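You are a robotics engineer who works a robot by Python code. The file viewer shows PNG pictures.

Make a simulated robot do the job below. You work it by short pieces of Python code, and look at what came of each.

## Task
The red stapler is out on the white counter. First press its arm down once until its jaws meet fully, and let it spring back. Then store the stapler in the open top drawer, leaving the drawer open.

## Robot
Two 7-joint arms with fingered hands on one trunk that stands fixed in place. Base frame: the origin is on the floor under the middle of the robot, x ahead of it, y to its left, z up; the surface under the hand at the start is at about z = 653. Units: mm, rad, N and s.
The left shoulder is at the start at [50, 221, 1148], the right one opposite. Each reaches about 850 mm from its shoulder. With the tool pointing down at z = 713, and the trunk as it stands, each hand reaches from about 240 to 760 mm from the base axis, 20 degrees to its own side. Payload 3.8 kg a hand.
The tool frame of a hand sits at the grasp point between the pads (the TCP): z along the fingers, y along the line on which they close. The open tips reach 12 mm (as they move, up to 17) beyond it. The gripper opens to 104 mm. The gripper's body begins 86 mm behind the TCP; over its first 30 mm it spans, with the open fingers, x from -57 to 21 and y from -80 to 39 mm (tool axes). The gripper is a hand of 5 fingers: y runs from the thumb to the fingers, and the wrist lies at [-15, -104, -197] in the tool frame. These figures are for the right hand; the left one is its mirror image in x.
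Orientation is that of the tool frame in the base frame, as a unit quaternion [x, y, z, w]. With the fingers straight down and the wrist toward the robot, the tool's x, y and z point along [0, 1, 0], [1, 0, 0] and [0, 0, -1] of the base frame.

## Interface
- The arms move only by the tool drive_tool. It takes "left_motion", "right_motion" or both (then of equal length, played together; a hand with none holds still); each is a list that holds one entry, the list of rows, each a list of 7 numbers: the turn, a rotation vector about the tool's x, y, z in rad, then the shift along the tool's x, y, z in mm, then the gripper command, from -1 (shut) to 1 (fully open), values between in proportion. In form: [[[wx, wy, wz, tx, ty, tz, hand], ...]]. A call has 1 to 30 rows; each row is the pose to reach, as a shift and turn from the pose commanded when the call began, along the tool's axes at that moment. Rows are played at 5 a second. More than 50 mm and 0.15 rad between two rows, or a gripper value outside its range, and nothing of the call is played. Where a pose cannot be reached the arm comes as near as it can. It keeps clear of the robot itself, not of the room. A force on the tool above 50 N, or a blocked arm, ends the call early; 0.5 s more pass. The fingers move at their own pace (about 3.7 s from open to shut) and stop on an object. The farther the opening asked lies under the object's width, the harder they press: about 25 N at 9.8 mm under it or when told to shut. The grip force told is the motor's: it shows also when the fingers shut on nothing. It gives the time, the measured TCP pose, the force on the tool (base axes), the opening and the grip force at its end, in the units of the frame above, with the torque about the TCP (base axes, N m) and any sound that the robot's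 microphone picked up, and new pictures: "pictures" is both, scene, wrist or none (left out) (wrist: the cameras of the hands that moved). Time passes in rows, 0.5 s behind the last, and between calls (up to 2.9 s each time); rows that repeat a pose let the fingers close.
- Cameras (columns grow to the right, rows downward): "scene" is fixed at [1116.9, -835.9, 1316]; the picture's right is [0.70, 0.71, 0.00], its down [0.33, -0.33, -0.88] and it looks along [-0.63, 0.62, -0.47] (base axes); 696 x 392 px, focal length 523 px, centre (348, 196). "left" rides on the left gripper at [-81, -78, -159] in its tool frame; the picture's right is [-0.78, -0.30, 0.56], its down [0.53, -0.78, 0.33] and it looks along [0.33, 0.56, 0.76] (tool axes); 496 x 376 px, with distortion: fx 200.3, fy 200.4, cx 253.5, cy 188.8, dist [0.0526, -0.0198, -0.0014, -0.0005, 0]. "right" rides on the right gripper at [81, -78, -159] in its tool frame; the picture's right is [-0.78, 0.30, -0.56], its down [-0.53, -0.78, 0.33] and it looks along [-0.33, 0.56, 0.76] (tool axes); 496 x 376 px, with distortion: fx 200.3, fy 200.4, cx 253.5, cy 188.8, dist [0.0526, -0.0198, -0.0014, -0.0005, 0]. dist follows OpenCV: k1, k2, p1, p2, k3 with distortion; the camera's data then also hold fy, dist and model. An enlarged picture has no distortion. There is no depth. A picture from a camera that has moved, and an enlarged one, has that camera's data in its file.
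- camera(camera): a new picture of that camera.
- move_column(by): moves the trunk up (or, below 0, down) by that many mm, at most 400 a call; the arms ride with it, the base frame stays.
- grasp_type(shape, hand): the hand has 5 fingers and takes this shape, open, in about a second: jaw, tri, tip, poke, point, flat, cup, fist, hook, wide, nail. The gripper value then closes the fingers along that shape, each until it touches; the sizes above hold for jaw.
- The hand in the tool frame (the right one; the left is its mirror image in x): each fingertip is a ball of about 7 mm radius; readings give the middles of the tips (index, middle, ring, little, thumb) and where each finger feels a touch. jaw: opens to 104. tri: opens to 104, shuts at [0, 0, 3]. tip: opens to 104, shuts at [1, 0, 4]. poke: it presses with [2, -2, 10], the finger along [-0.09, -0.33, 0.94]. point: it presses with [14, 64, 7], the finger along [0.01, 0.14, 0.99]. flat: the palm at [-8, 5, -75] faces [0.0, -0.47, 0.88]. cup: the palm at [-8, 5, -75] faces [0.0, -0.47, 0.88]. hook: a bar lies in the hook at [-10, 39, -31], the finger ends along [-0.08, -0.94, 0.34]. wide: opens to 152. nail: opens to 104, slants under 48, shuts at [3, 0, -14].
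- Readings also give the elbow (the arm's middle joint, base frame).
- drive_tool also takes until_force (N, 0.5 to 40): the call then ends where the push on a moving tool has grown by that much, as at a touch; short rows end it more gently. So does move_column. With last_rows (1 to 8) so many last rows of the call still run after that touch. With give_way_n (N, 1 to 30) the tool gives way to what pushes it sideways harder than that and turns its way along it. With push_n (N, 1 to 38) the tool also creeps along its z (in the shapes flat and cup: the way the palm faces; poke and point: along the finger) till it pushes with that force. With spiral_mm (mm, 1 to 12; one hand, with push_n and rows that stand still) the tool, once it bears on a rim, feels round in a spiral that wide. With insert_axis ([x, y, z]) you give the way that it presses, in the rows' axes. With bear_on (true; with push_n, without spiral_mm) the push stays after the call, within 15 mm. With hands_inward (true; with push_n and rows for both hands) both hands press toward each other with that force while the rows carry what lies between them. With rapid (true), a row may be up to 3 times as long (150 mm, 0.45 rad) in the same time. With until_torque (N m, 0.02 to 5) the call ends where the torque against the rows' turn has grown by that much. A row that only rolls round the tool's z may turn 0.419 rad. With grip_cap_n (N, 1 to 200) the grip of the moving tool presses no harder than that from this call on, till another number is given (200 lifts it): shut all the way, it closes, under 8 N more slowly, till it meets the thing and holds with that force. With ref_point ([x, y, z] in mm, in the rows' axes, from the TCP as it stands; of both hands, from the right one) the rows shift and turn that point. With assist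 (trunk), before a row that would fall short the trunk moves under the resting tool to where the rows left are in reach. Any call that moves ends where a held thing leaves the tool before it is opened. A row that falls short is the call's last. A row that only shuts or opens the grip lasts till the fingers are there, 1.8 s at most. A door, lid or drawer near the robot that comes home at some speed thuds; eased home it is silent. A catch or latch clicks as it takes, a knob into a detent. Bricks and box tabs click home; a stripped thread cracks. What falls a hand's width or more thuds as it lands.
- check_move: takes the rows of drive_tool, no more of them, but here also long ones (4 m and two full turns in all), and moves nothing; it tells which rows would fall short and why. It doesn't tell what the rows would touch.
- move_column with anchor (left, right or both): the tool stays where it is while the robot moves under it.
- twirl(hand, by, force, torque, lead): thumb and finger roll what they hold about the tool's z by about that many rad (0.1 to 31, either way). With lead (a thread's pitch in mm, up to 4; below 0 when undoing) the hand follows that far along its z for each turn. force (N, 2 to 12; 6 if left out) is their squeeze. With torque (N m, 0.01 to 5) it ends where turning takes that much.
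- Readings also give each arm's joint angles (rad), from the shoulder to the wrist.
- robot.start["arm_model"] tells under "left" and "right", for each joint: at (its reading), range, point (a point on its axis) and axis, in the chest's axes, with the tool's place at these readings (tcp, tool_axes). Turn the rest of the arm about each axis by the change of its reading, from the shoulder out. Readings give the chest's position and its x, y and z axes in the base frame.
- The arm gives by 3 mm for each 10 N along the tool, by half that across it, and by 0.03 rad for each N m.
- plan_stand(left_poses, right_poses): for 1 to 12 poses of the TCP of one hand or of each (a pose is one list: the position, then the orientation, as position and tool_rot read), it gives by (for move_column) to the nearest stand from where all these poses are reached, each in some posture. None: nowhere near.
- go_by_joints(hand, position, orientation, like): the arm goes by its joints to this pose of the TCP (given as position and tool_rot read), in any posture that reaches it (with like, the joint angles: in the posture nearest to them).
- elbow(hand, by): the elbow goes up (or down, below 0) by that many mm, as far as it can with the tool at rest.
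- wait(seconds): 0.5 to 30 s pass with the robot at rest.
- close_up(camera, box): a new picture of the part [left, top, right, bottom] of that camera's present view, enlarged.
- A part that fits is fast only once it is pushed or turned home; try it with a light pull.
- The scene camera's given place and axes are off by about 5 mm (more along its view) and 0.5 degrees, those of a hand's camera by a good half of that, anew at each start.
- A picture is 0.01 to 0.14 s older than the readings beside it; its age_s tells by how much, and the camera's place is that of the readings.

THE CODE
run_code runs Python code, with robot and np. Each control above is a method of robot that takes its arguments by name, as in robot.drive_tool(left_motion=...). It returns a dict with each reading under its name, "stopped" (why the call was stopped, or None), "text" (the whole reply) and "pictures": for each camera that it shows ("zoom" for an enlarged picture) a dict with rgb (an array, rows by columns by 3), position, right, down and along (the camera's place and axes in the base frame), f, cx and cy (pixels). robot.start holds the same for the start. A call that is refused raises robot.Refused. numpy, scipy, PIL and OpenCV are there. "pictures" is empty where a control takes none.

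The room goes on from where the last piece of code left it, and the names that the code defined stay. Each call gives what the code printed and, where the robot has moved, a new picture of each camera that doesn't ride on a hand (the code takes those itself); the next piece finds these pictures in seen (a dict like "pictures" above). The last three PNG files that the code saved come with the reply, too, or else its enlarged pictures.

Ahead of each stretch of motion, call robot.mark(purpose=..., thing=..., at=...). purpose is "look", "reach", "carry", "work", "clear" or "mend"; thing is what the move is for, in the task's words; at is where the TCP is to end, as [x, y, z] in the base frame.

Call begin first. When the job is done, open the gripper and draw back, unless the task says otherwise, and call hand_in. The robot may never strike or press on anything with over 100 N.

Request:
begin()

```text
The code runs in /workdir/runs/start0.
t: 0.0
left_position: [585.5, -8.7, 1075.7]
left_tool_rot: [0.707, 0.708, 0.0, -0.001]
left_contact_force: [0.2, -0.3, -0.2]
left_torque: [0.01, -0.04, 0.0]
left_width: 103.9
left_gripper_force: 0.1
left_shape: jaw
left_fingertips: [[-5.9, 57.8, 3.0], [11.2, 58.6, 3.7], [27.5, 60.1, -0.2], [42.6, 57.0, -18.5], [0.6, -58.8, 2.6]]
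left_joint angles: [1.616, 0.251, -1.079, 1.482, 0.829, -1.714, 0.993]
left_elbow: [340.7, 265.7, 1138.5]
right_position: [411.9, -402.7, 1071.4]
right_tool_rot: [0.707, 0.707, 0.0, 0.0]
right_contact_force: [0.0, -0.2, 0.2]
right_torque: [-0.02, 0.02, 0.03]
right_width: 103.7
right_gripper_force: 0.1
right_shape: jaw
right_fingertips: [[6.1, 58.4, 2.8], [-11.3, 59.8, 4.4], [-28.4, 59.2, 0.1], [-42.6, 56.1, -18.6], [-0.1, -59.1, 1.8]]
right_joint angles: [0.12, 1.176, 0.648, 2.162, 1.283, -1.695, 0.332]
right_elbow: [71.6, -497.5, 1053.5]
trunk travel left (down, up): [-226.0, 231.0]
chest position: [10.8, -0.3, 1154.6]
chest axes: [[0.9901, 0.0, -0.1402], [0.0, 1.0, 0.0001], [0.1402, -0.0001, 0.9901]]
at 0 s; pictures: scene
```

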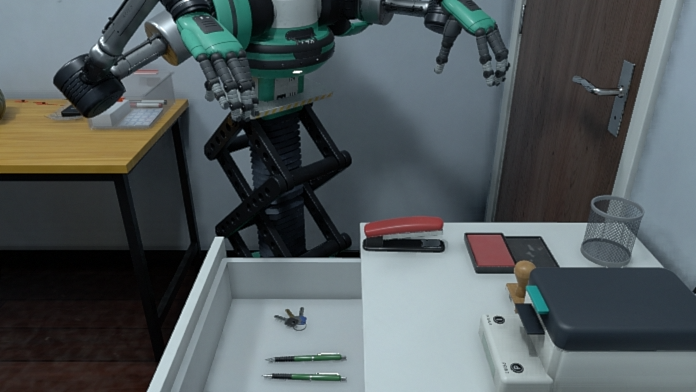

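```python
from PIL import Image
print(robot.start.keys())
print(robot.start['arm_model'])
def save(p,name,scale=1):
    im=Image.fromarray(np.asarray(p['rgb']).astype('uint8'))
    if scale!=1: im=im.resize((int(im.width*scale),int(im.height*scale)),Image.LANCZOS)
    im.save(name)
def info(p): return {k:(np.round(v,4).tolist() if not isinstance(v,str) else v) for k,v in p.items() if k!='rgb'}
S=robot.start['pictures']['scene']; print(info(S))
z1=robot.close_up(camera='scene',box=[345,195,465,275])['pictures']['zoom']; print(info(z1), z1['rgb'].shape)
save(z1,'z1.png')
L0=robot.camera(camera='left')['pictures']['left']; print(info(L0)); save(L0,'l0.png',2)
R0=robot.camera(camera='right')['pictures']['right']; print(info(R0)); save(R0,'r0.png',2)
```

```text
dict_keys(['stopped', 'text', 't', 'left_position', 'left_tool_rot', 'left_contact_force', 'left_torque', 'left_width', 'left_gripper_force', 'left_shape', 'left_fingertips', 'left_joint angles', 'left_elbow', 'right_position', 'right_tool_rot', 'right_contact_force', 'right_torque', 'right_width', 'right_gripper_force', 'right_shape', 'right_fingertips', 'right_joint angles', 'right_elbow', 'trunk travel left (down, up)', 'chest position', 'chest axes', 'pictures', 'arm_model'])
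{'left': {'at': [1.6153, 0.25185, -1.07826, 1.48248, 0.82886, -1.71391, 0.99239], 'range': [[-1.15192, 2.96706], [-0.40143, 2.56563], [-2.56563, 2.56563], [0.03491, 2.51327], [-2.86234, 2.86234], [-2.00713, 2.00713], [-3.00197, 3.00197]], 'point': [[39.7, 152.2, 0.2], [39.7, 221.2, 0.2], [124.5, 243.0, 4.0], [328.1, 268.7, 27.1], [385.7, 191.4, 78.0], [448.8, 6.7, 186.0], [487.7, 6.7, 147.1]], 'axis': [[0.0, -1.0, 0.0001], [-0.0448, 0.0001, 0.999], [-0.9675, -0.2491, -0.0433], [0.1571, -0.458, -0.8749], [-0.2827, 0.828, -0.4842], [-0.5913, -0.5479, -0.5917], [-0.7072, -0.0003, 0.707]], 'slides': [False, False, False, False, False, False, False], 'tcp': [579.7, -8.3, 5.2], 'tool_axes': [[-0.0013, 1.0, -0.0009], [0.9902, 0.0014, 0.1393], [0.1393, -0.0007, -0.9902]]}, 'right': {'at': [0.12078, 1.17635, 0.64717, 2.16211, 1.28264, -1.69402, 0.33091], 'range': [[-1.15192, 2.96706], [-0.40143, 2.56563], [-2.56563, 2.56563], [0.03491, 2.51327], [-2.86234, 2.86234], [-2.00713, 2.00713], [-3.00197, 3.00197]], 'point': [[39.7, -152.0, 0.2], [39.7, -221.0, 0.3], [43.7, -301.9, -33.2], [74.7, -497.4, -91.9], [148.2, -490.1, -11.7], [276.6, -418.2, 155.9], [315.5, -418.2, 117.0]], 'axis': [[0.0, -1.0, 0.0001], [-0.9927, 0.0, -0.1208], [0.0464, -0.9232, -0.3814], [-0.6875, -0.3065, 0.6583], [0.5757, 0.3224, 0.7514], [0.2289, -0.9458, 0.2304], [0.7082, -0.0006, -0.706]], 'slides': [False, False, False, False, False, False, False], 'tcp': [407.8, -403.3, -24.7], 'tool_axes': [[0.0005, 1.0, -0.0004], [0.99, -0.0004, 0.1407], [0.1407, -0.0004, -0.99]]}}
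{'position': [1116.9, -835.9, 1316.0], 'right': [0.7038, 0.7104, 0.0], 'down': [0.3332, -0.3301, -0.8832], 'along': [-0.6274, 0.6216, -0.469], 'f': 523.0, 'cx': 348.0, 'cy': 196.0, 'age_s': 0.018}
{'position': [1116.9, -835.9, 1316.0], 'right': [0.7038, 0.7104, 0.0], 'down': [0.3332, -0.3301, -0.8832], 'along': [-0.6274, 0.6216, -0.469], 'f': 2562.8, 'cx': 68.7, 'cy': 4.9, 'age_s': 0.018} (392, 696, 3)
{'position': [507.6, -89.3, 1235.3], 'right': [-0.2943, -0.7771, -0.5564], 'down': [-0.7781, 0.5328, -0.3326], 'along': [0.5549, 0.335, -0.7615], 'f': 200.3, 'cx': 253.5, 'cy': 188.8, 'fy': 200.4, 'dist': [0.0526, -0.0198, -0.0014, -0.0005, 0.0], 'model': 'radial', 'age_s': 0.022}
{'position': [332.0, -321.6, 1230.7], 'right': [0.2953, -0.7759, 0.5575], 'down': [-0.7769, -0.5346, -0.3325], 'along': [0.5561, -0.3349, -0.7607], 'f': 200.3, 'cx': 253.5, 'cy': 188.8, 'fy': 200.4, 'dist': [0.0526, -0.0198, -0.0014, -0.0005, 0.0], 'model': 'radial', 'age_s': 0.034}
at 0 s; pictures: z1.png, l0.png, r0.png
```

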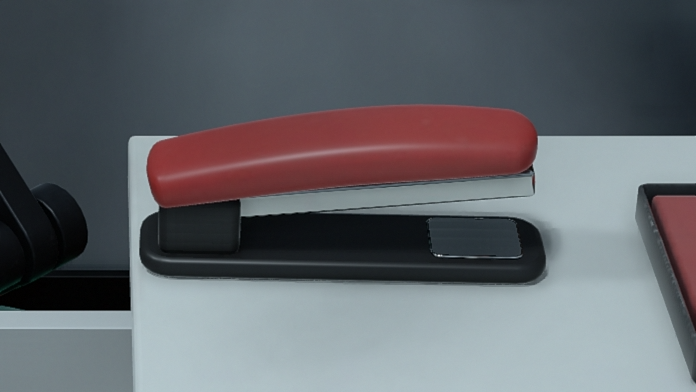

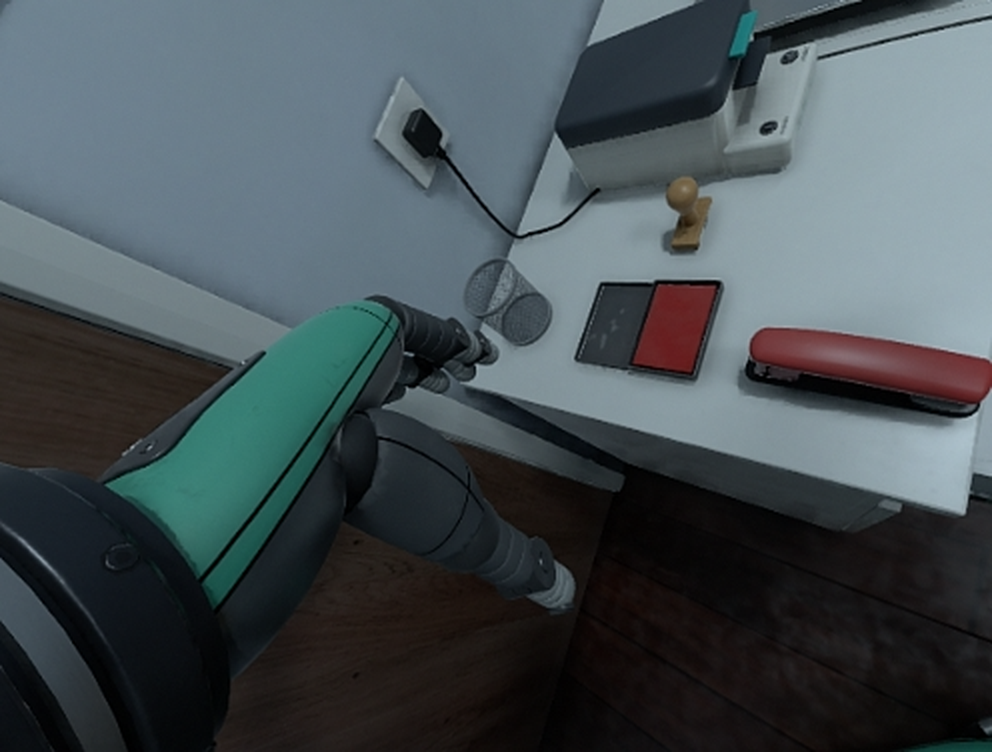

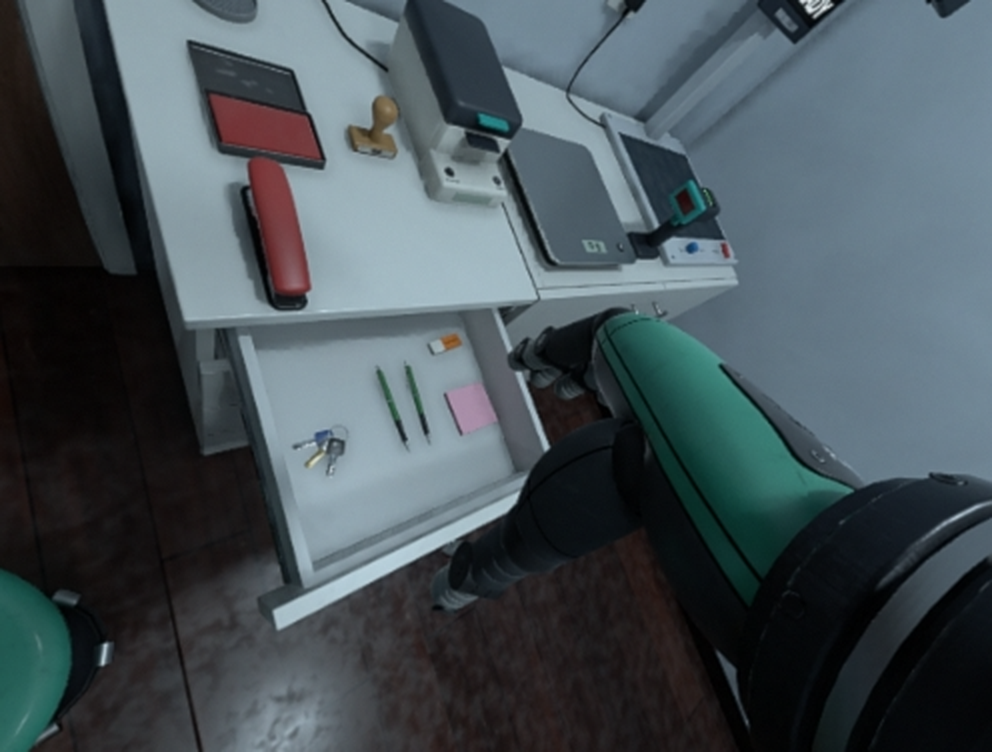

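```python
zl=robot.close_up(camera='left',box=[346,140,496,270])['pictures']['zoom']; print(info(zl), zl['rgb'].shape); save(zl,'zl.png',2)
zr=robot.close_up(camera='right',box=[70,65,205,175])['pictures']['zoom']; print(info(zr), zr['rgb'].shape); save(zr,'zr.png',2)
zr2=robot.close_up(camera='right',box=[80,140,300,320])['pictures']['zoom']; print(info(zr2), zr2['rgb'].shape); save(zr2,'zr2.png',2)
```

```text
{'position': [507.6, -89.3, 1235.3], 'right': [-0.2943, -0.7771, -0.5564], 'down': [-0.7781, 0.5328, -0.3326], 'along': [0.5549, 0.335, -0.7615], 'f': 586.6, 'cx': -230.0, 'cy': 140.7, 'age_s': 0.022} (375, 496, 3)
{'position': [332.0, -321.6, 1230.7], 'right': [0.2953, -0.7759, 0.5575], 'down': [-0.7769, -0.5346, -0.3325], 'along': [0.5561, -0.3349, -0.7607], 'f': 696.0, 'cx': 639.7, 'cy': 420.8, 'age_s': 0.034} (375, 496, 3)
{'position': [332.0, -321.6, 1230.7], 'right': [0.2953, -0.7759, 0.5575], 'down': [-0.7769, -0.5346, -0.3325], 'along': [0.5561, -0.3349, -0.7607], 'f': 423.7, 'cx': 377.2, 'cy': 102.4, 'age_s': 0.034} (375, 496, 3)
at 0 s; pictures: zl.png, zr.png, zr2.png
```

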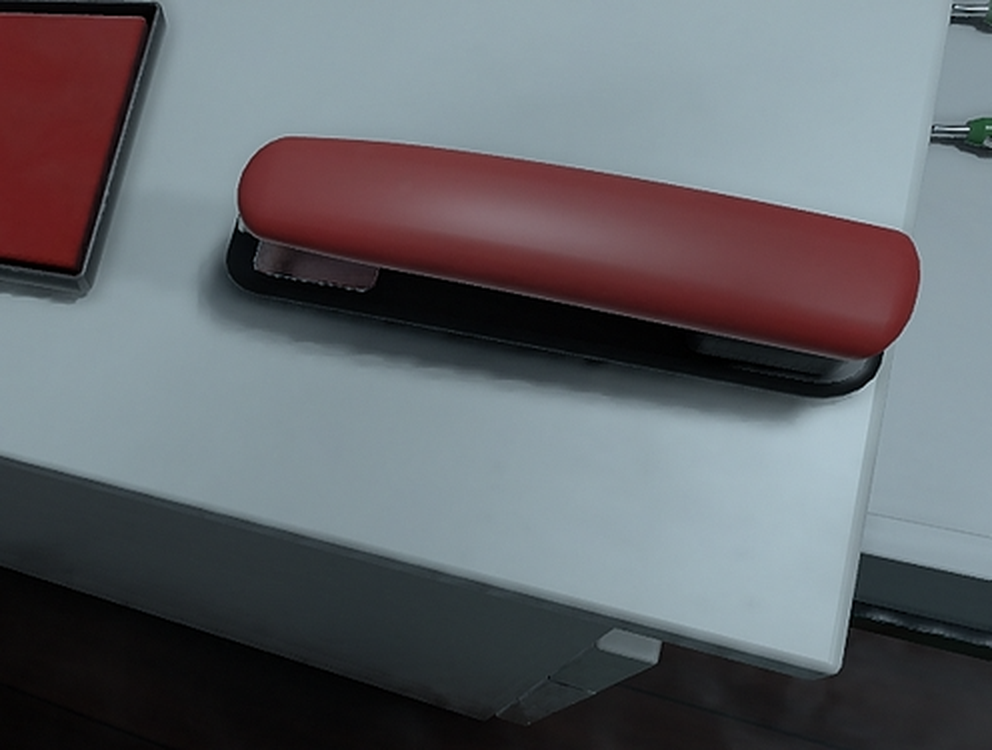

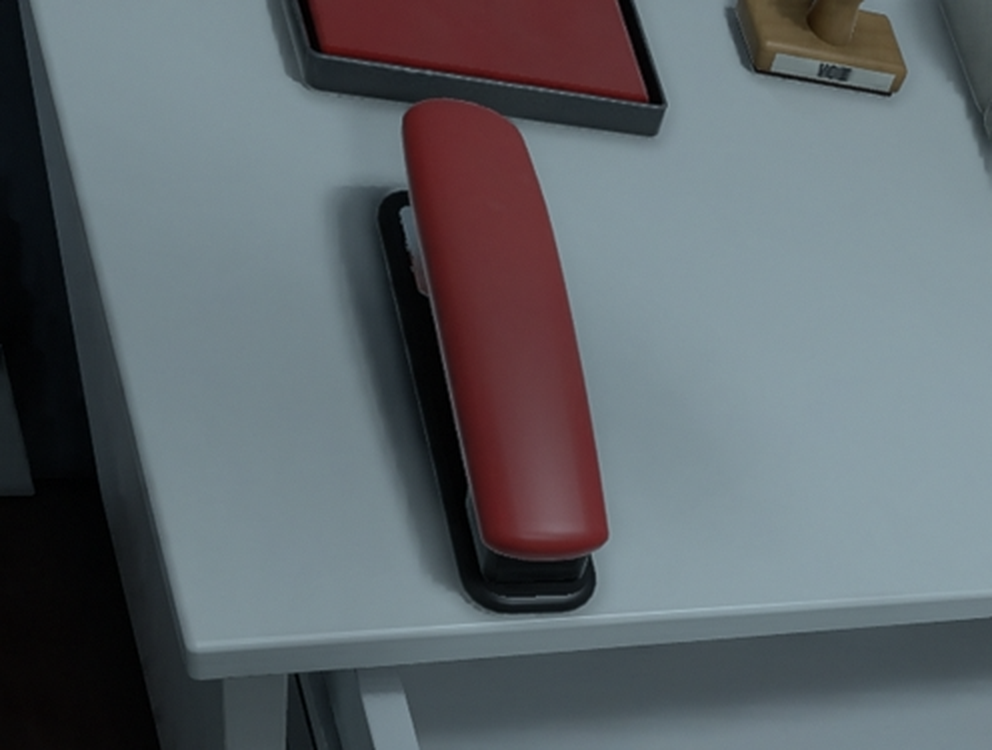

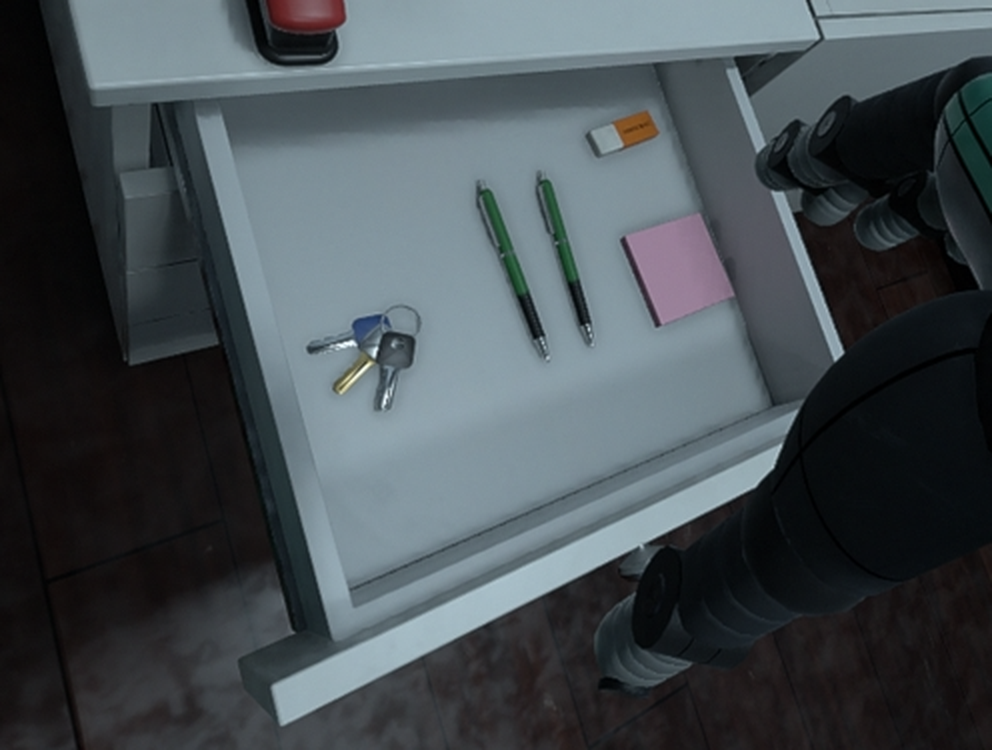

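```python
import cv2
from scipy.spatial.transform import Rotation as Rot
def ray(p,u,v):
    if 'dist' in p:
        K=np.array([[p['f'],0,p['cx']],[0,p['fy'],p['cy']],[0,0,1]])
        x,y=cv2.undistortPoints(np.array([[[u,v]]],float),K,np.array(p['dist']))[0,0]
    else:
        x,y=(u-p['cx'])/p['f'],(v-p['cy'])/p['f']
    d=x*np.array(p['right'])+y*np.array(p['down'])+np.array(p['along'])
    return np.array(p['position'],float),d/np.linalg.norm(d)
def tri(*obs):
    A=np.zeros((3,3));b=np.zeros(3);rs=[]
    for p,u,v in obs:
        o,d=ray(p,u,v);M=np.eye(3)-np.outer(d,d);A+=M;b+=M@o;rs.append((o,M))
    X=np.linalg.solve(A,b)
    return np.round(X,1),[round(float(np.linalg.norm(M@(X-o))),1) for o,M in rs]
def onz(p,u,v,z):
    o,d=ray(p,u,v);return np.round(o+d*(z-o[2])/d[2],1)
def proj(p,X):
    X=np.atleast_2d(X)-np.array(p['position'])
    c=np.stack([X@np.array(p['right']),X@np.array(p['down']),X@np.array(p['along'])],1)
    if 'dist' in p:
        K=np.array([[p['f'],0,p['cx']],[0,p['fy'],p['cy']],[0,0,1]])
        return cv2.projectPoints(c,np.zeros(3),np.zeros(3),K,np.array(p['dist']))[0][:,0]
    return np.stack([p['cx']+p['f']*c[:,0]/c[:,2],p['cy']+p['f']*c[:,1]/c[:,2]],1)
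print('counter corner',tri((z1,130,137),(zl,838/2,668/2),(zr,190/2,648/2)))
print('counter corner lr',tri((zl,838/2,668/2),(zr,190/2,648/2)))
print('inkpad corner top',tri((z1,640,185),(zl,86/2,277/2),(zr,309/2,54/2)))
print('pen1 tip',tri((S,265,360),(zr2,548/2,360/2)))
print('pen1 end',tri((S,347,357),(zr2,480/2,180/2)))
print('pen2 tip',tri((S,262,376),(zr2,592/2,347/2)))
print('pen2 end',tri((S,346,378),(zr2,540/2,171/2)))
print('drawer front corner',tri((S,216,237),(zr2,281/2,725/2)))
z2=robot.close_up(camera='scene',box=[130,220,400,392])['pictures']['zoom']; print(info(z2)); save(z2,'z2.png',2)
save(z1,'z1b.png',2)
```

```text
counter corner (array([ 500.2, -191.3,  784.4]), [2.3, 3.9, 4.0])
counter corner lr (array([ 497.9, -191.4,  794.8]), [2.1, 2.1])
inkpad corner top (array([683.9, -99.6, 802.6]), [2.9, 2.9, 4.1])
pen1 tip (array([ 542.9, -470.6,  642. ]), [1.1, 1.1])
pen1 end (array([ 637.8, -364.3,  641.7]), [0.4, 0.4])
pen2 tip (array([ 568.1, -496.2,  642.1]), [1.6, 1.6])
pen2 end (array([ 671.1, -399.1,  642.9]), [0.2, 0.2])
drawer front corner (array([ 302.1, -404.2,  755. ]), [3.6, 3.6])
{'position': [1116.9, -835.9, 1316.0], 'right': [0.7038, 0.7104, 0.0], 'down': [0.3332, -0.3301, -0.8832], 'along': [-0.6274, 0.6216, -0.469], 'f': 1192.0, 'cx': 537.2, 'cy': -54.7, 'age_s': 0.018}
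at 0 s; pictures: z2.png, z1b.png
```

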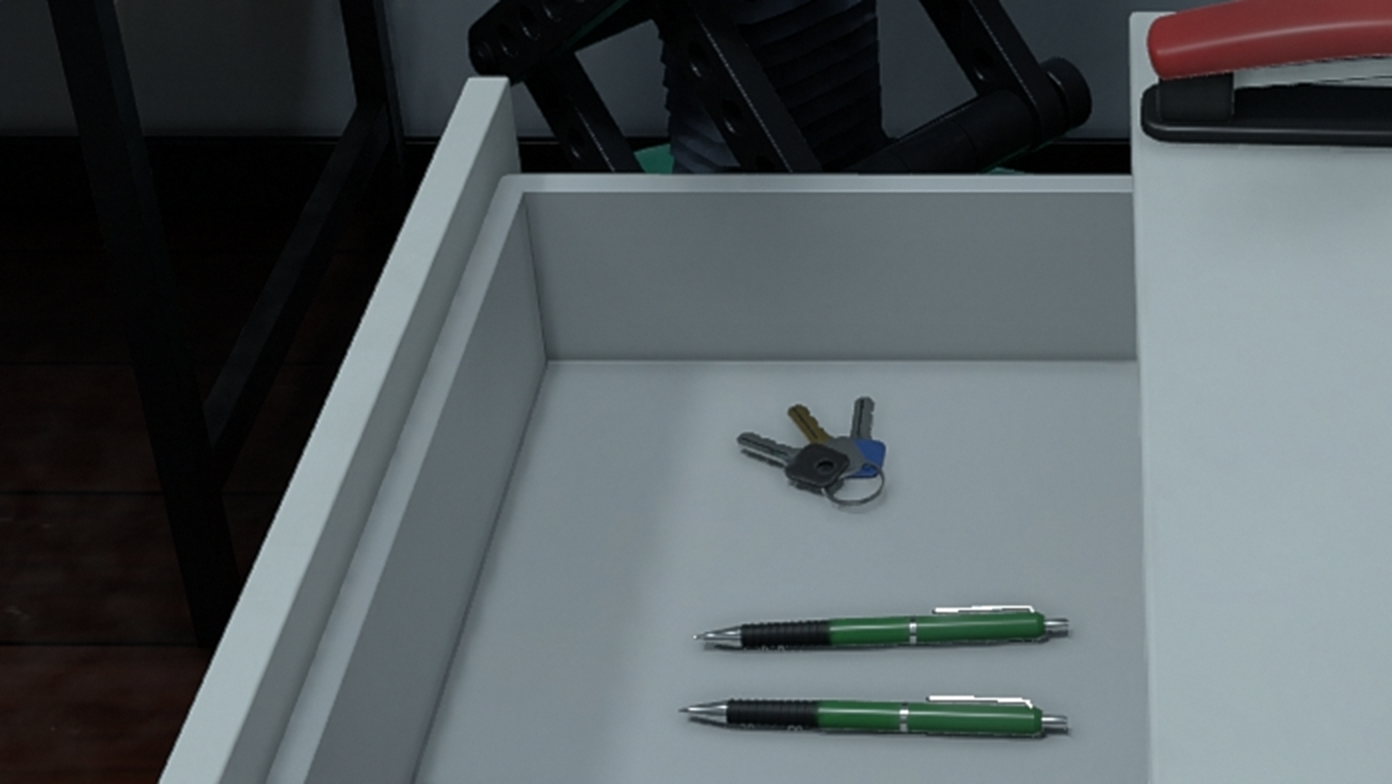

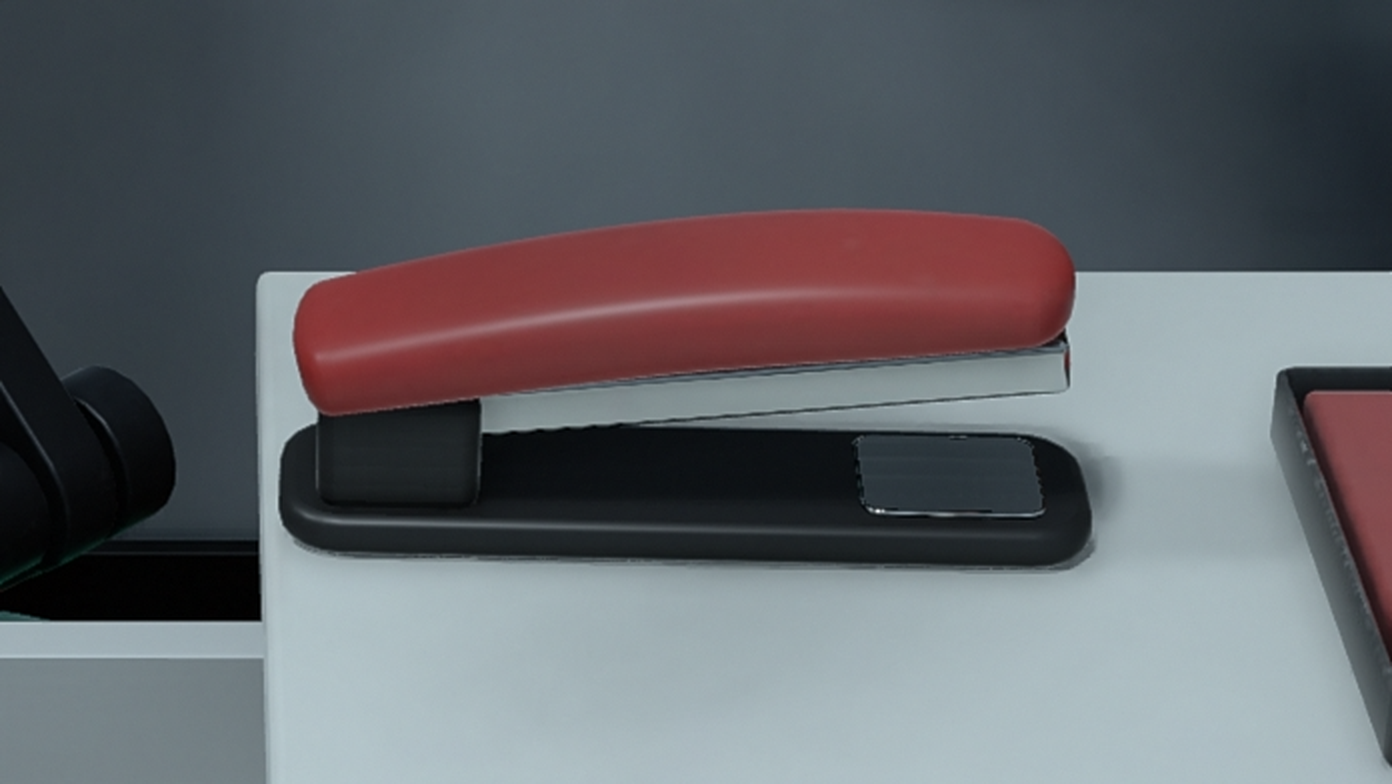

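```python
from PIL import ImageDraw
st=robot.start
def pose(r,h): return np.array(r[h+'_position'],float),Rot.from_quat(r[h+'_tool_rot'])
def tips(r,h):
    p,R=pose(r,h);return p+R.apply(np.array(r[h+'_fingertips']))
def overlay(p,pts,name,scale=2,lines=None,r=3):
    im=Image.fromarray(np.asarray(p['rgb']).astype('uint8'));im=im.resize((int(im.width*scale),int(im.height*scale)),Image.LANCZOS)
    d=ImageDraw.Draw(im)
    if pts is not None and len(pts):
        for i,(u,v) in enumerate(proj(p,np.array(pts,float))*scale):
            d.ellipse([u-r,v-r,u+r,v+r],outline=(255,255,0));d.text((u+4,v+2),str(i),fill=(255,255,0))
    for l in lines or []:
        q=proj(p,np.array(l,float))*scale
        d.line([tuple(x) for x in q],fill=(0,255,0))
    im.save(name);return im
za=robot.close_up(camera='scene',box=[180,60,296,126])['pictures']['zoom']
zb=robot.close_up(camera='scene',box=[410,30,526,96])['pictures']['zoom']
overlay(za,tips(st,'right'),'za.png');overlay(zb,tips(st,'left'),'zb.png')
zc=robot.close_up(camera='scene',box=[440,190,696,392])['pictures']['zoom'];save(zc,'zc.png',2)
```

```text
at 0 s; pictures: za.png, zb.png, zc.png
```

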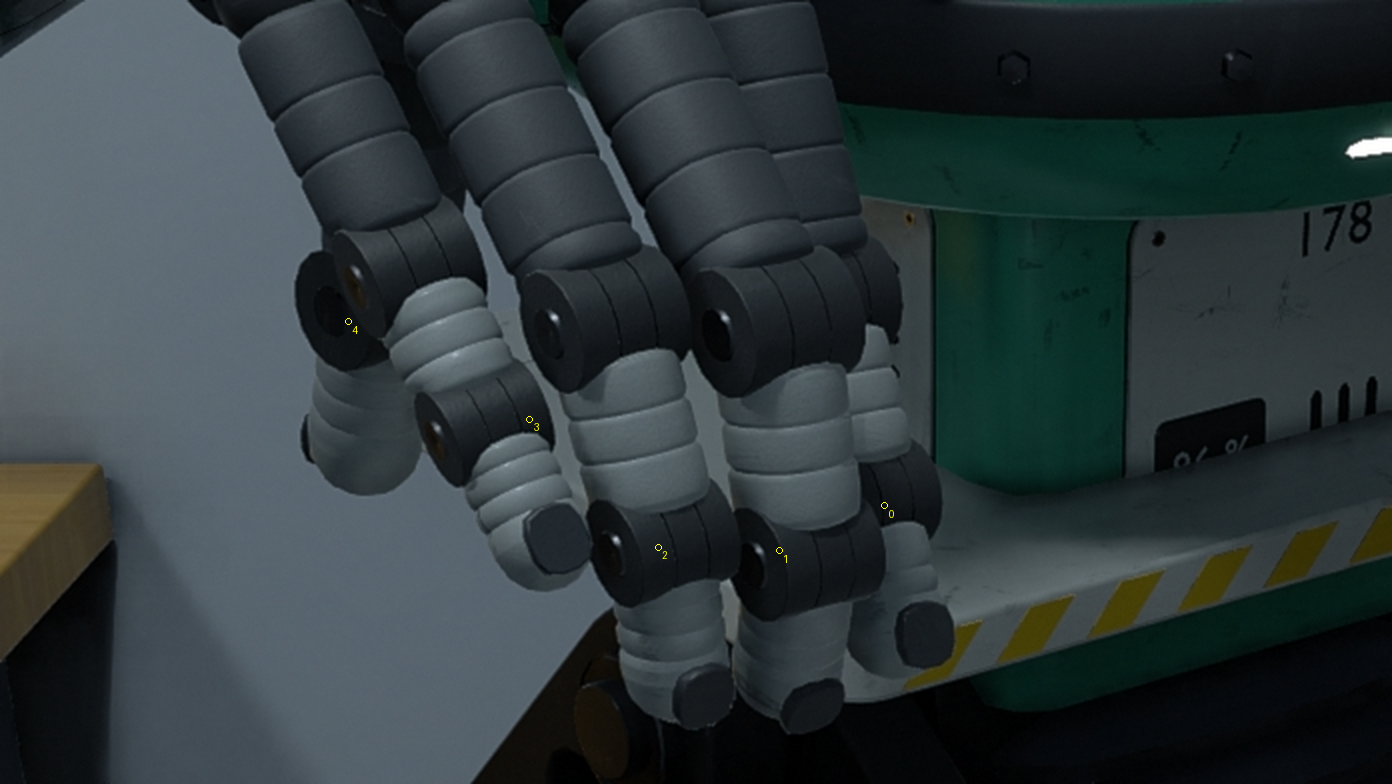

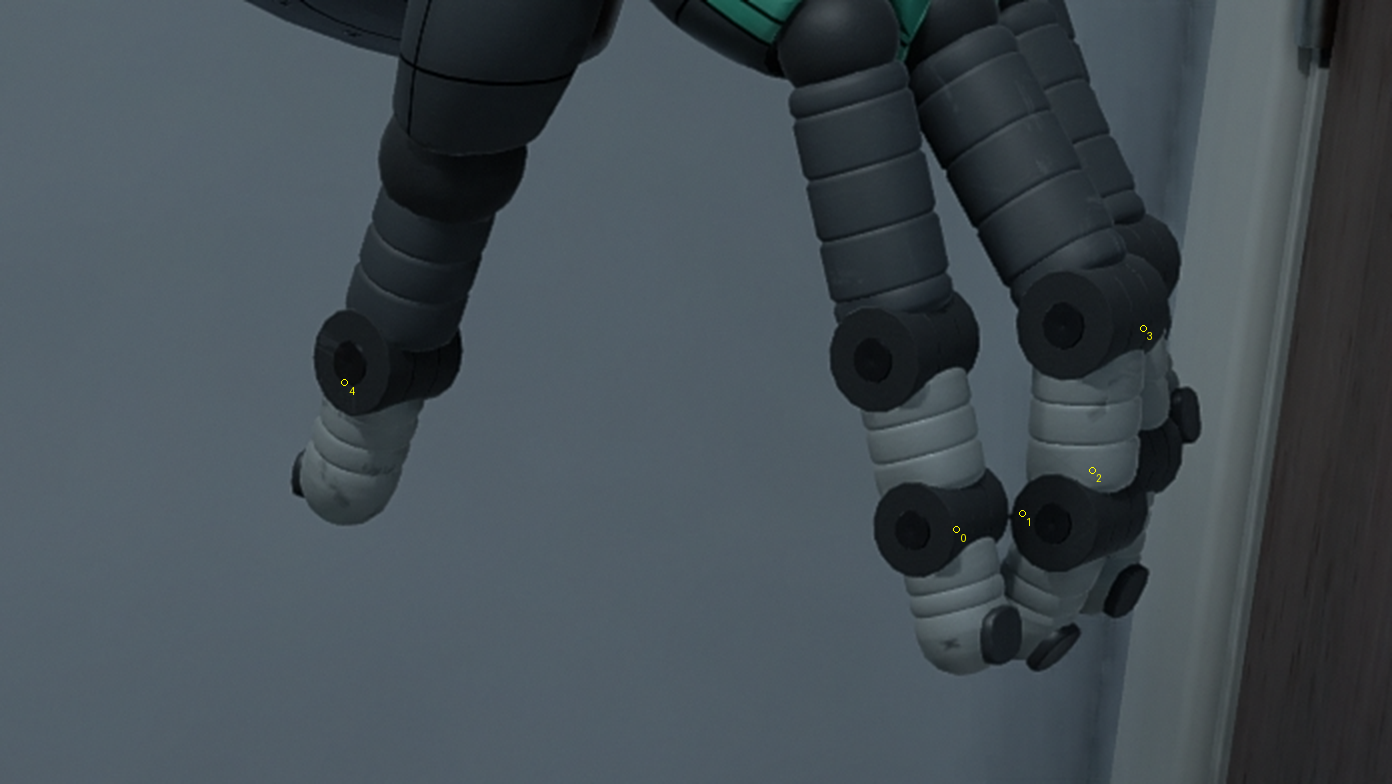

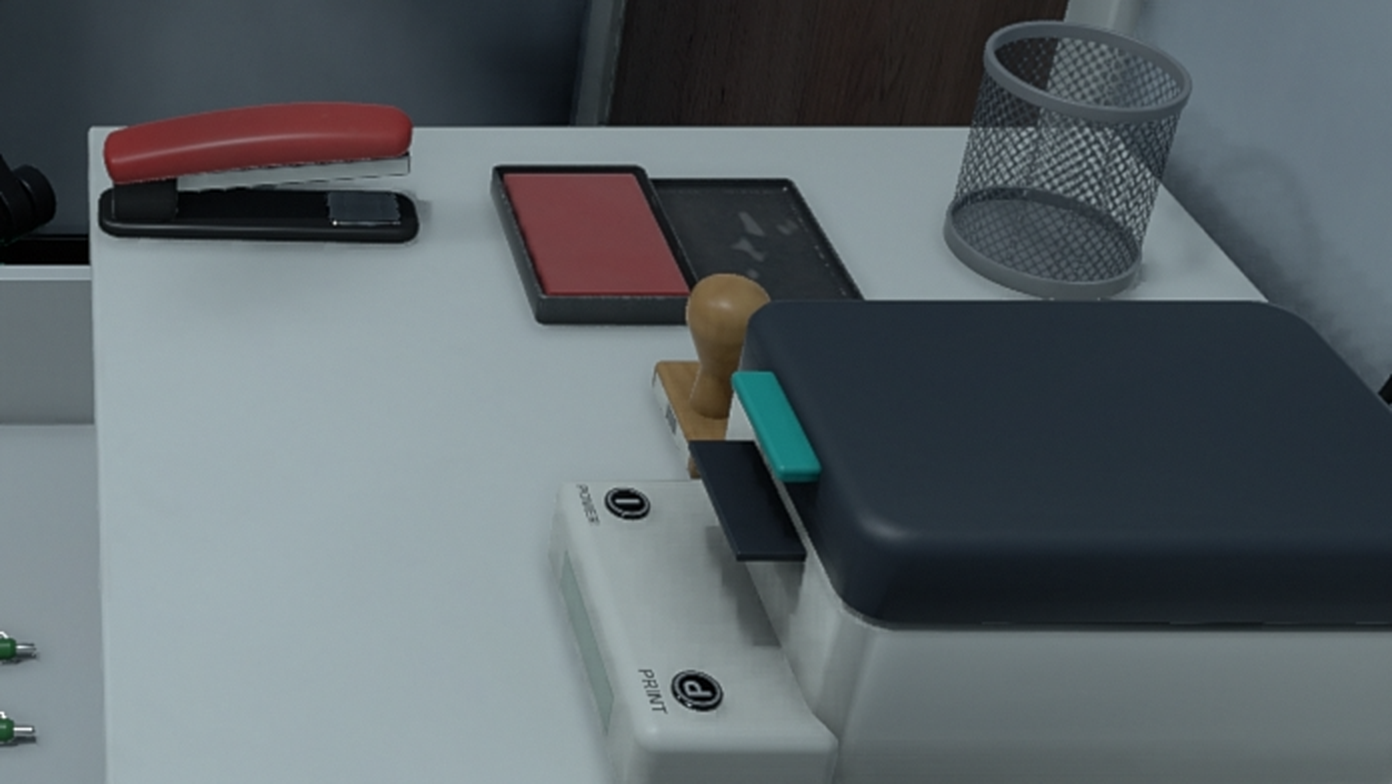

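```python
zl2=robot.close_up(camera='left',box=[270,10,430,200])['pictures']['zoom'];save(zl2,'zl2.png',2.5)
zr3=robot.close_up(camera='right',box=[85,5,265,125])['pictures']['zoom'];save(zr3,'zr3.png',2.5)
zr4=robot.close_up(camera='right',box=[180,150,340,320])['pictures']['zoom'];overlay(zr4,tips(st,'right'),'zr4.png',2.5)
```

```text
at 0 s; pictures: zl2.png, zr3.png, zr4.png
```

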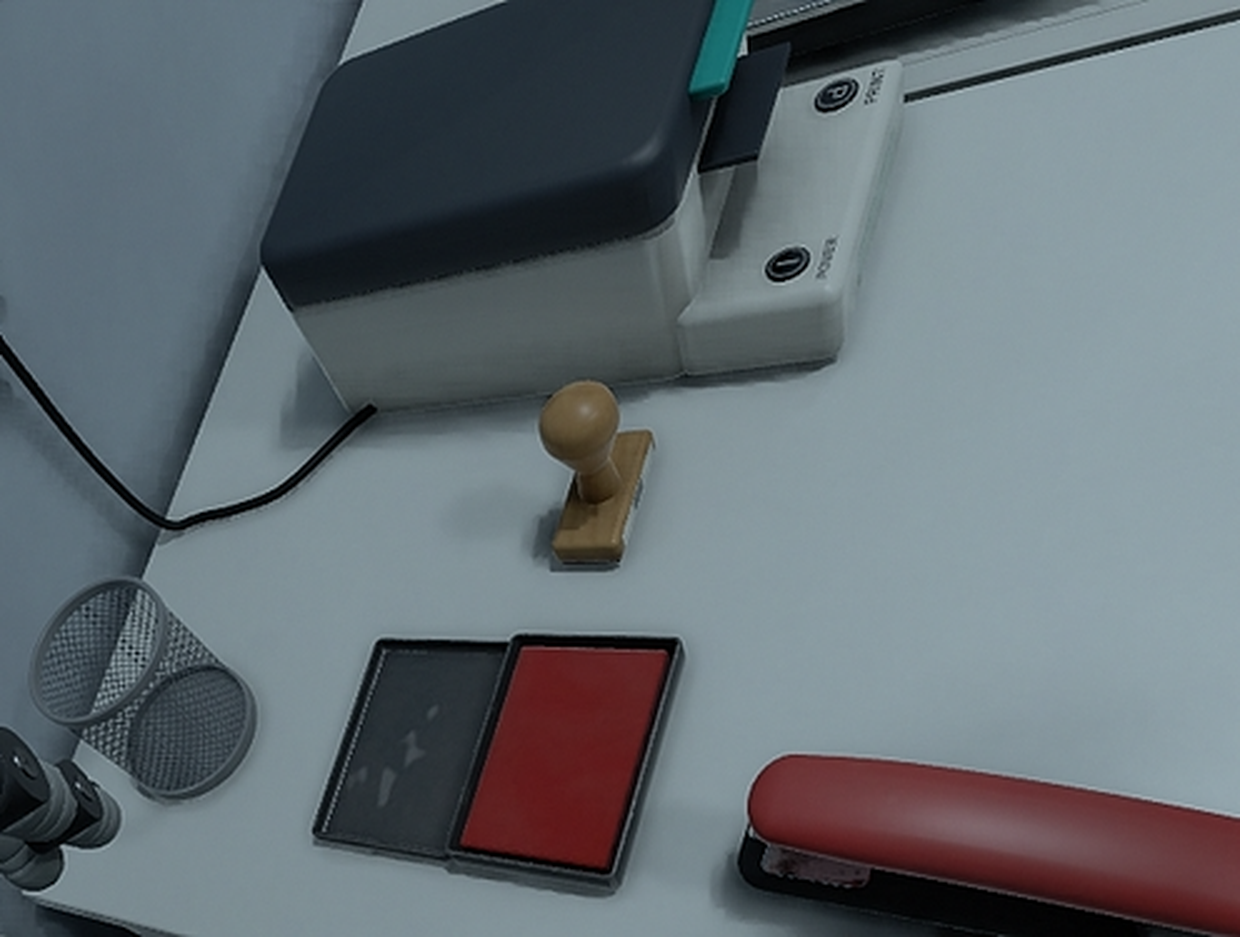

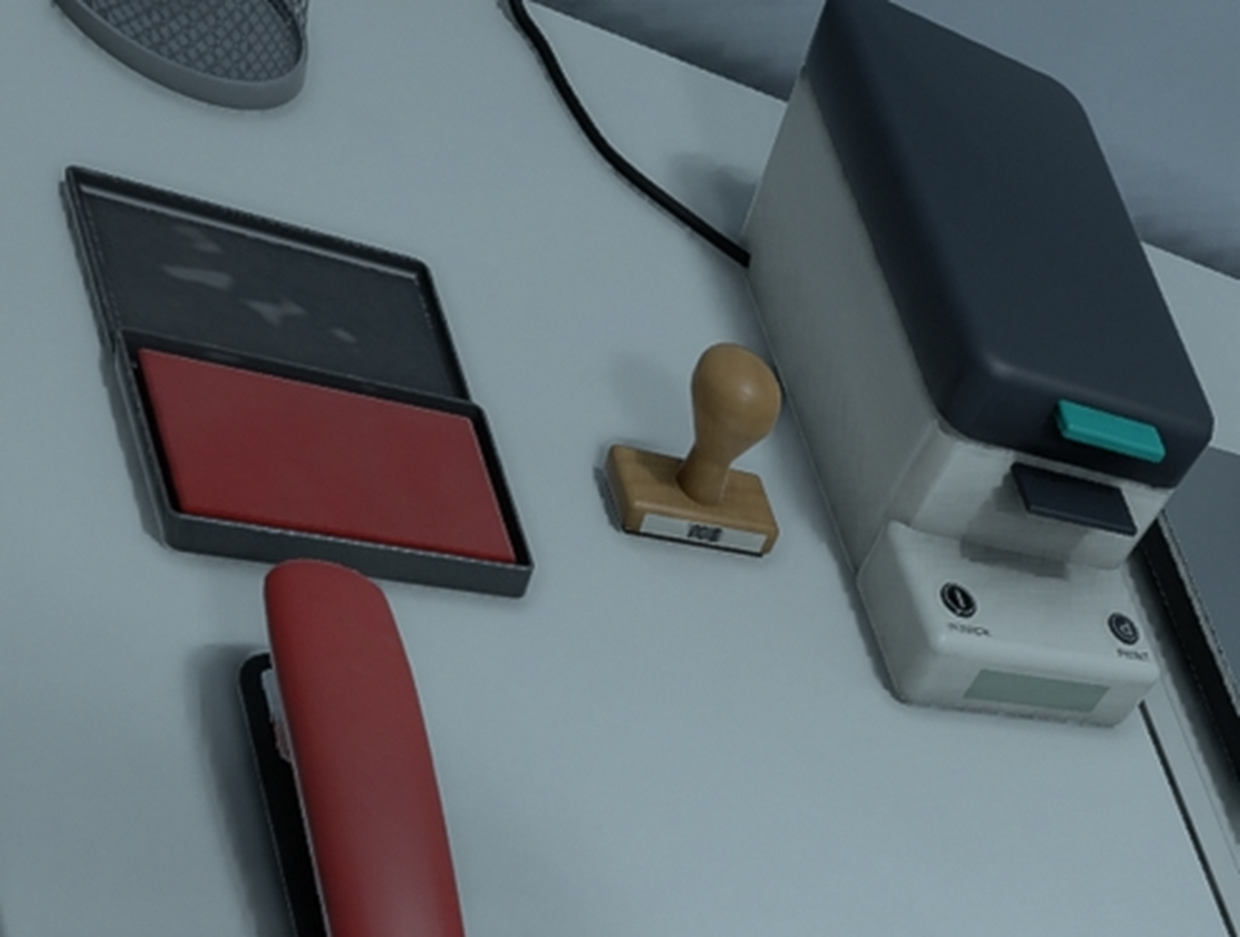

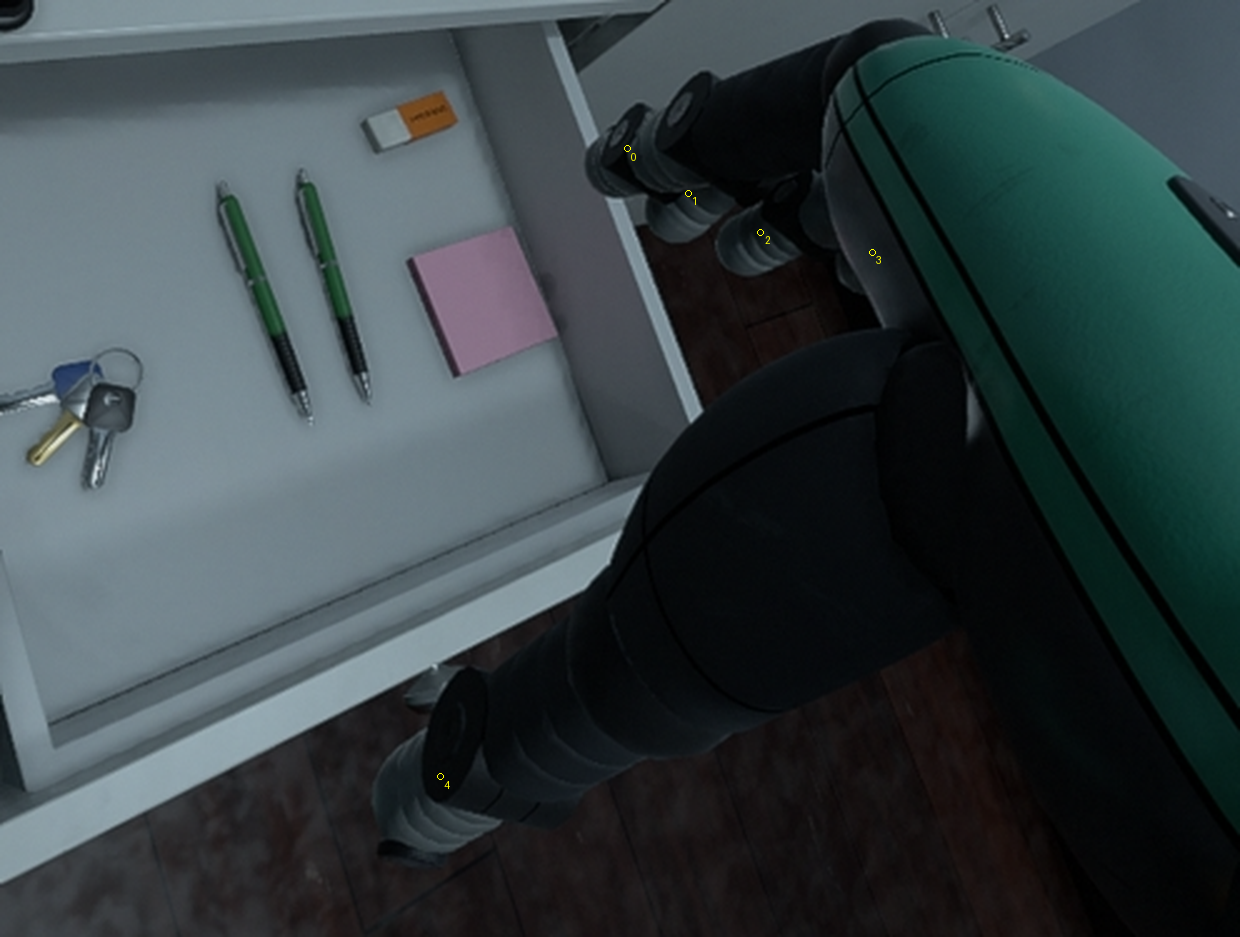

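```python
from scipy.optimize import least_squares
def nrm(p,u,v,s): return np.array([(u/s-p['cx'])/p['f'],(v/s-p['cy'])/p['f']])
cams={'S':S,'L':L0,'R':R0}
def camRT(p): 
    M=np.array([p['right'],p['down'],p['along']],float).T
    U,_,Vt=np.linalg.svd(M); return np.array(p['position'],float),U@Vt
P={
 'corner':[('S',z1,260,273,2),('L',zl,838,668,2),('R',zr,190,650,2)],
 'power':[('S',zc,627,503,2),('L',zl2,788,263,2.5),('R',zr3,959,599,2.5)],
 'print':[('S',zc,697,690,2),('L',zl2,836,94,2.5),('R',zr3,1124,628,2.5)],
 'knob':[('S',zc,728,313,2),('L',zl2,579,420,2.5),('R',zr3,736,388,2.5)],
 'ink_a':[('S',zc,494,168,2),('L',zl2,614,877,2.5),('R',zr3,170,517,2.5)],
 'ink_b':[('S',zc,541,296,2),('L',zl2,683,638,2.5),('R',zr3,532,567,2.5)],
 'red_c':[('S',zc,634,174,2),('L',zl2,461,847,2.5),('R',zr3,139,349,2.5)],
 'lid':[('S',zc,792,180,2),('L',zl2,313,833,2.5),('R',zr3,69,168,2.5)],
 'tray_a':[('S',zc,690,442,2),('L',zl2,758,158,2.5),('R',zr3,1028,511,2.5)],
 'tray_b':[('S',zc,738,557,2),('L',zl2,790,43,2.5),('R',zr3,1135,530,2.5)],
 'pen1t':[('S',z2,694,637,2),('R',zr4,311,424,2.5)],
 'pen1e':[('S',z2,1069,627,2),('R',zr4,221,182,2.5)],
 'pen2t':[('S',z2,680,711,2),('R',zr4,369,405,2.5)],
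 'pen2e':[('S',z2,1069,723,2),('R',zr4,301,170,2.5)],
 'key_g':[('S',z2,795,406,2),('R',zr2,336,391,2)],
 'key_1':[('S',z2,738,438,2),('R',zr2,381,410,2)],
 'key_2':[('S',z2,866,398,2),('R',zr2,307,349,2)],
 'dfront':[('S',z2,470,78,2),('R',zr2,281,725,2)],
 'dfront2':[('S',z2,507,78,2),('R',zr2,272,685,2)],
 'dinner':[('S',z2,524,193,2),('R',zr2,354,606,2)],
}
P['pen1e'].append(('L',zl,931,131,2)) if False else None
tR=tips(st,'right');tL=tips(st,'left')
F=[('S',za,893,632,2,tR[0]),('S',za,788,678,2,tR[1]),('S',za,670,672,2,tR[2]),('S',za,540,542,2,tR[3]),('S',za,366,442,2,tR[4]),
   ('S',zb,962,628,2,tL[0]),('S',zb,347,480,2,tL[4]),
   ('R',zr4,613,167,2.5,tR[0]),('R',zr4,677,213,2.5,tR[1]),('R',zr4,745,248,2.5,tR[2]),('R',zr4,418,803,2.5,tR[4])]
names=list(P)
X0=np.array([tri(*[(p,u/s,v/s) for c,p,u,v,s in P[n]])[0] for n in names])
def adj(c,x):
    i='SLR'.index(c);o,M=camRT(cams[c])
    return o+M@x[6*i:6*i+3],M@Rot.from_rotvec(x[6*i+3:6*i+6]).as_matrix()
def res(x,useF=True,sd=0.01):
    r=[];C={c:adj(c,x) for c in 'SLR'};X=x[19:].reshape(-1,3)
    for n,Xi in zip(names,X):
        for c,p,u,v,s in P[n]:
            o,M=C[c];q=M.T@(Xi-o);r+=list((q[:2]/q[2]-nrm(p,u,v,s))/(0.0009 if c=='S' else 0.002))
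    if useF:
      for c,p,u,v,s,Xi in F:
        o,M=C[c];q=M.T@(Xi+np.array([0,0,-x[18]])-o);r+=list((q[:2]/q[2]-nrm(p,u,v,s))/(0.0015 if c=='S' else 0.007))
    r+=list(x[0:3]/[4,4,8])+list(x[3:6]/0.009)
    for i in (1,2): r+=list(x[6*i:6*i+3]/3)+list(x[6*i+3:6*i+6]/0.005)
    r.append(x[18]/sd)
    return np.array(r)
for useF,sd in((False,1),(True,10),(True,1)):
    sol=least_squares(res,np.r_[np.zeros(19),X0.ravel()],args=(useF,sd),x_scale='jac')
    print(useF,sd,'cost',round(sol.cost,1),'tipoff',sol.x[18].round(1));print(np.round(sol.x[:18].reshape(3,6),4))
    print({n:np.round(x,1).tolist() for n,x in zip(names,sol.x[19:].reshape(-1,3))})
```

```text
False 1 cost 8.5 tipoff 0.0
[[ 1.0634e+00 -4.7226e+00 -6.3171e+00  7.9000e-03 -3.4000e-03 -7.0000e-04]
 [ 1.5523e+00  2.0004e+00  2.5347e+00 -1.6000e-03  1.8000e-03  3.9000e-03]
 [ 1.6714e+00  1.4910e-01  2.4440e-01  1.5000e-03 -2.0000e-03  3.1000e-03]]
{'corner': [497.1, -190.4, 795.2], 'power': [865.8, -295.7, 838.2], 'print': [928.3, -357.9, 838.1], 'knob': [845.8, -193.5, 859.5], 'ink_a': [679.1, -99.6, 811.2], 'ink_b': [755.1, -175.9, 812.9], 'red_c': [728.5, -55.6, 810.0], 'lid': [780.7, 1.9, 804.6], 'tray_a': [885.1, -298.7, 878.1], 'tray_b': [925.0, -338.4, 878.8], 'pen1t': [538.2, -469.0, 652.4], 'pen1e': [634.3, -363.2, 651.7], 'pen2t': [563.9, -494.3, 651.7], 'pen2e': [668.4, -397.1, 652.1], 'key_g': [458.6, -356.9, 651.5], 'key_1': [459.3, -386.9, 652.4], 'key_2': [473.6, -329.5, 648.9], 'dfront': [301.9, -404.4, 768.9], 'dfront2': [313.9, -392.9, 769.2], 'dinner': [353.3, -413.7, 738.1]}
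True 10 cost 11.2 tipoff 2.0
[[ 2.8269e+00 -6.9519e+00 -1.4696e+00  7.2000e-03 -4.7000e-03  2.7000e-03]
 [ 2.6937e+00  7.7440e-01  3.3169e+00 -1.4000e-03  2.7000e-03  3.1000e-03]
 [ 2.1125e+00 -2.7908e+00  1.5663e+00 -5.0000e-04 -1.2000e-03  1.3000e-03]]
{'corner': [498.3, -191.5, 798.0], 'power': [864.4, -296.0, 840.4], 'print': [926.5, -357.8, 840.3], 'knob': [844.7, -194.5, 861.2], 'ink_a': [679.1, -101.3, 813.3], 'ink_b': [754.5, -177.1, 815.1], 'red_c': [728.2, -57.6, 811.9], 'lid': [780.0, -0.4, 806.2], 'tray_a': [883.7, -298.8, 880.0], 'tray_b': [923.3, -338.3, 880.7], 'pen1t': [538.8, -468.4, 657.0], 'pen1e': [634.1, -363.4, 655.8], 'pen2t': [564.2, -493.5, 656.4], 'pen2e': [668.0, -397.0, 656.2], 'key_g': [459.8, -357.1, 656.0], 'key_1': [460.5, -386.9, 657.0], 'key_2': [474.7, -329.9, 653.3], 'dfront': [304.6, -403.9, 773.1], 'dfront2': [316.4, -392.5, 773.3], 'dinner': [355.4, -413.2, 742.4]}
True 1 cost 11.5 tipoff 0.4
[[ 2.8366e+00 -7.7443e+00 -1.8658e+00  8.0000e-03 -4.8000e-03  3.1000e-03]
 [ 2.2401e+00  3.7540e-01  2.3193e+00 -1.0000e-03  2.7000e-03  2.9000e-03]
 [ 3.0218e+00 -3.2939e+00  5.8370e-01 -6.0000e-04 -1.3000e-03  1.4000e-03]]
{'corner': [498.3, -191.6, 799.8], 'power': [864.2, -296.2, 841.9], 'print': [926.2, -358.0, 841.9], 'knob': [844.5, -194.7, 862.8], 'ink_a': [678.9, -101.6, 815.0], 'ink_b': [754.3, -177.3, 816.7], 'red_c': [728.0, -57.9, 813.6], 'lid': [779.8, -0.8, 807.9], 'tray_a': [883.5, -299.0, 881.5], 'tray_b': [923.1, -338.5, 882.2], 'pen1t': [538.6, -468.4, 659.0], 'pen1e': [633.9, -363.5, 657.7], 'pen2t': [564.0, -493.5, 658.3], 'pen2e': [667.8, -397.1, 658.1], 'key_g': [459.7, -357.2, 658.0], 'key_1': [460.4, -387.0, 659.0], 'key_2': [474.6, -330.0, 655.3], 'dfront': [304.6, -403.9, 775.1], 'dfront2': [316.5, -392.5, 775.3], 'dinner':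 [355.5, -413.2, 744.4]}
at 0 s; pictures: none, as the robot has not moved
```

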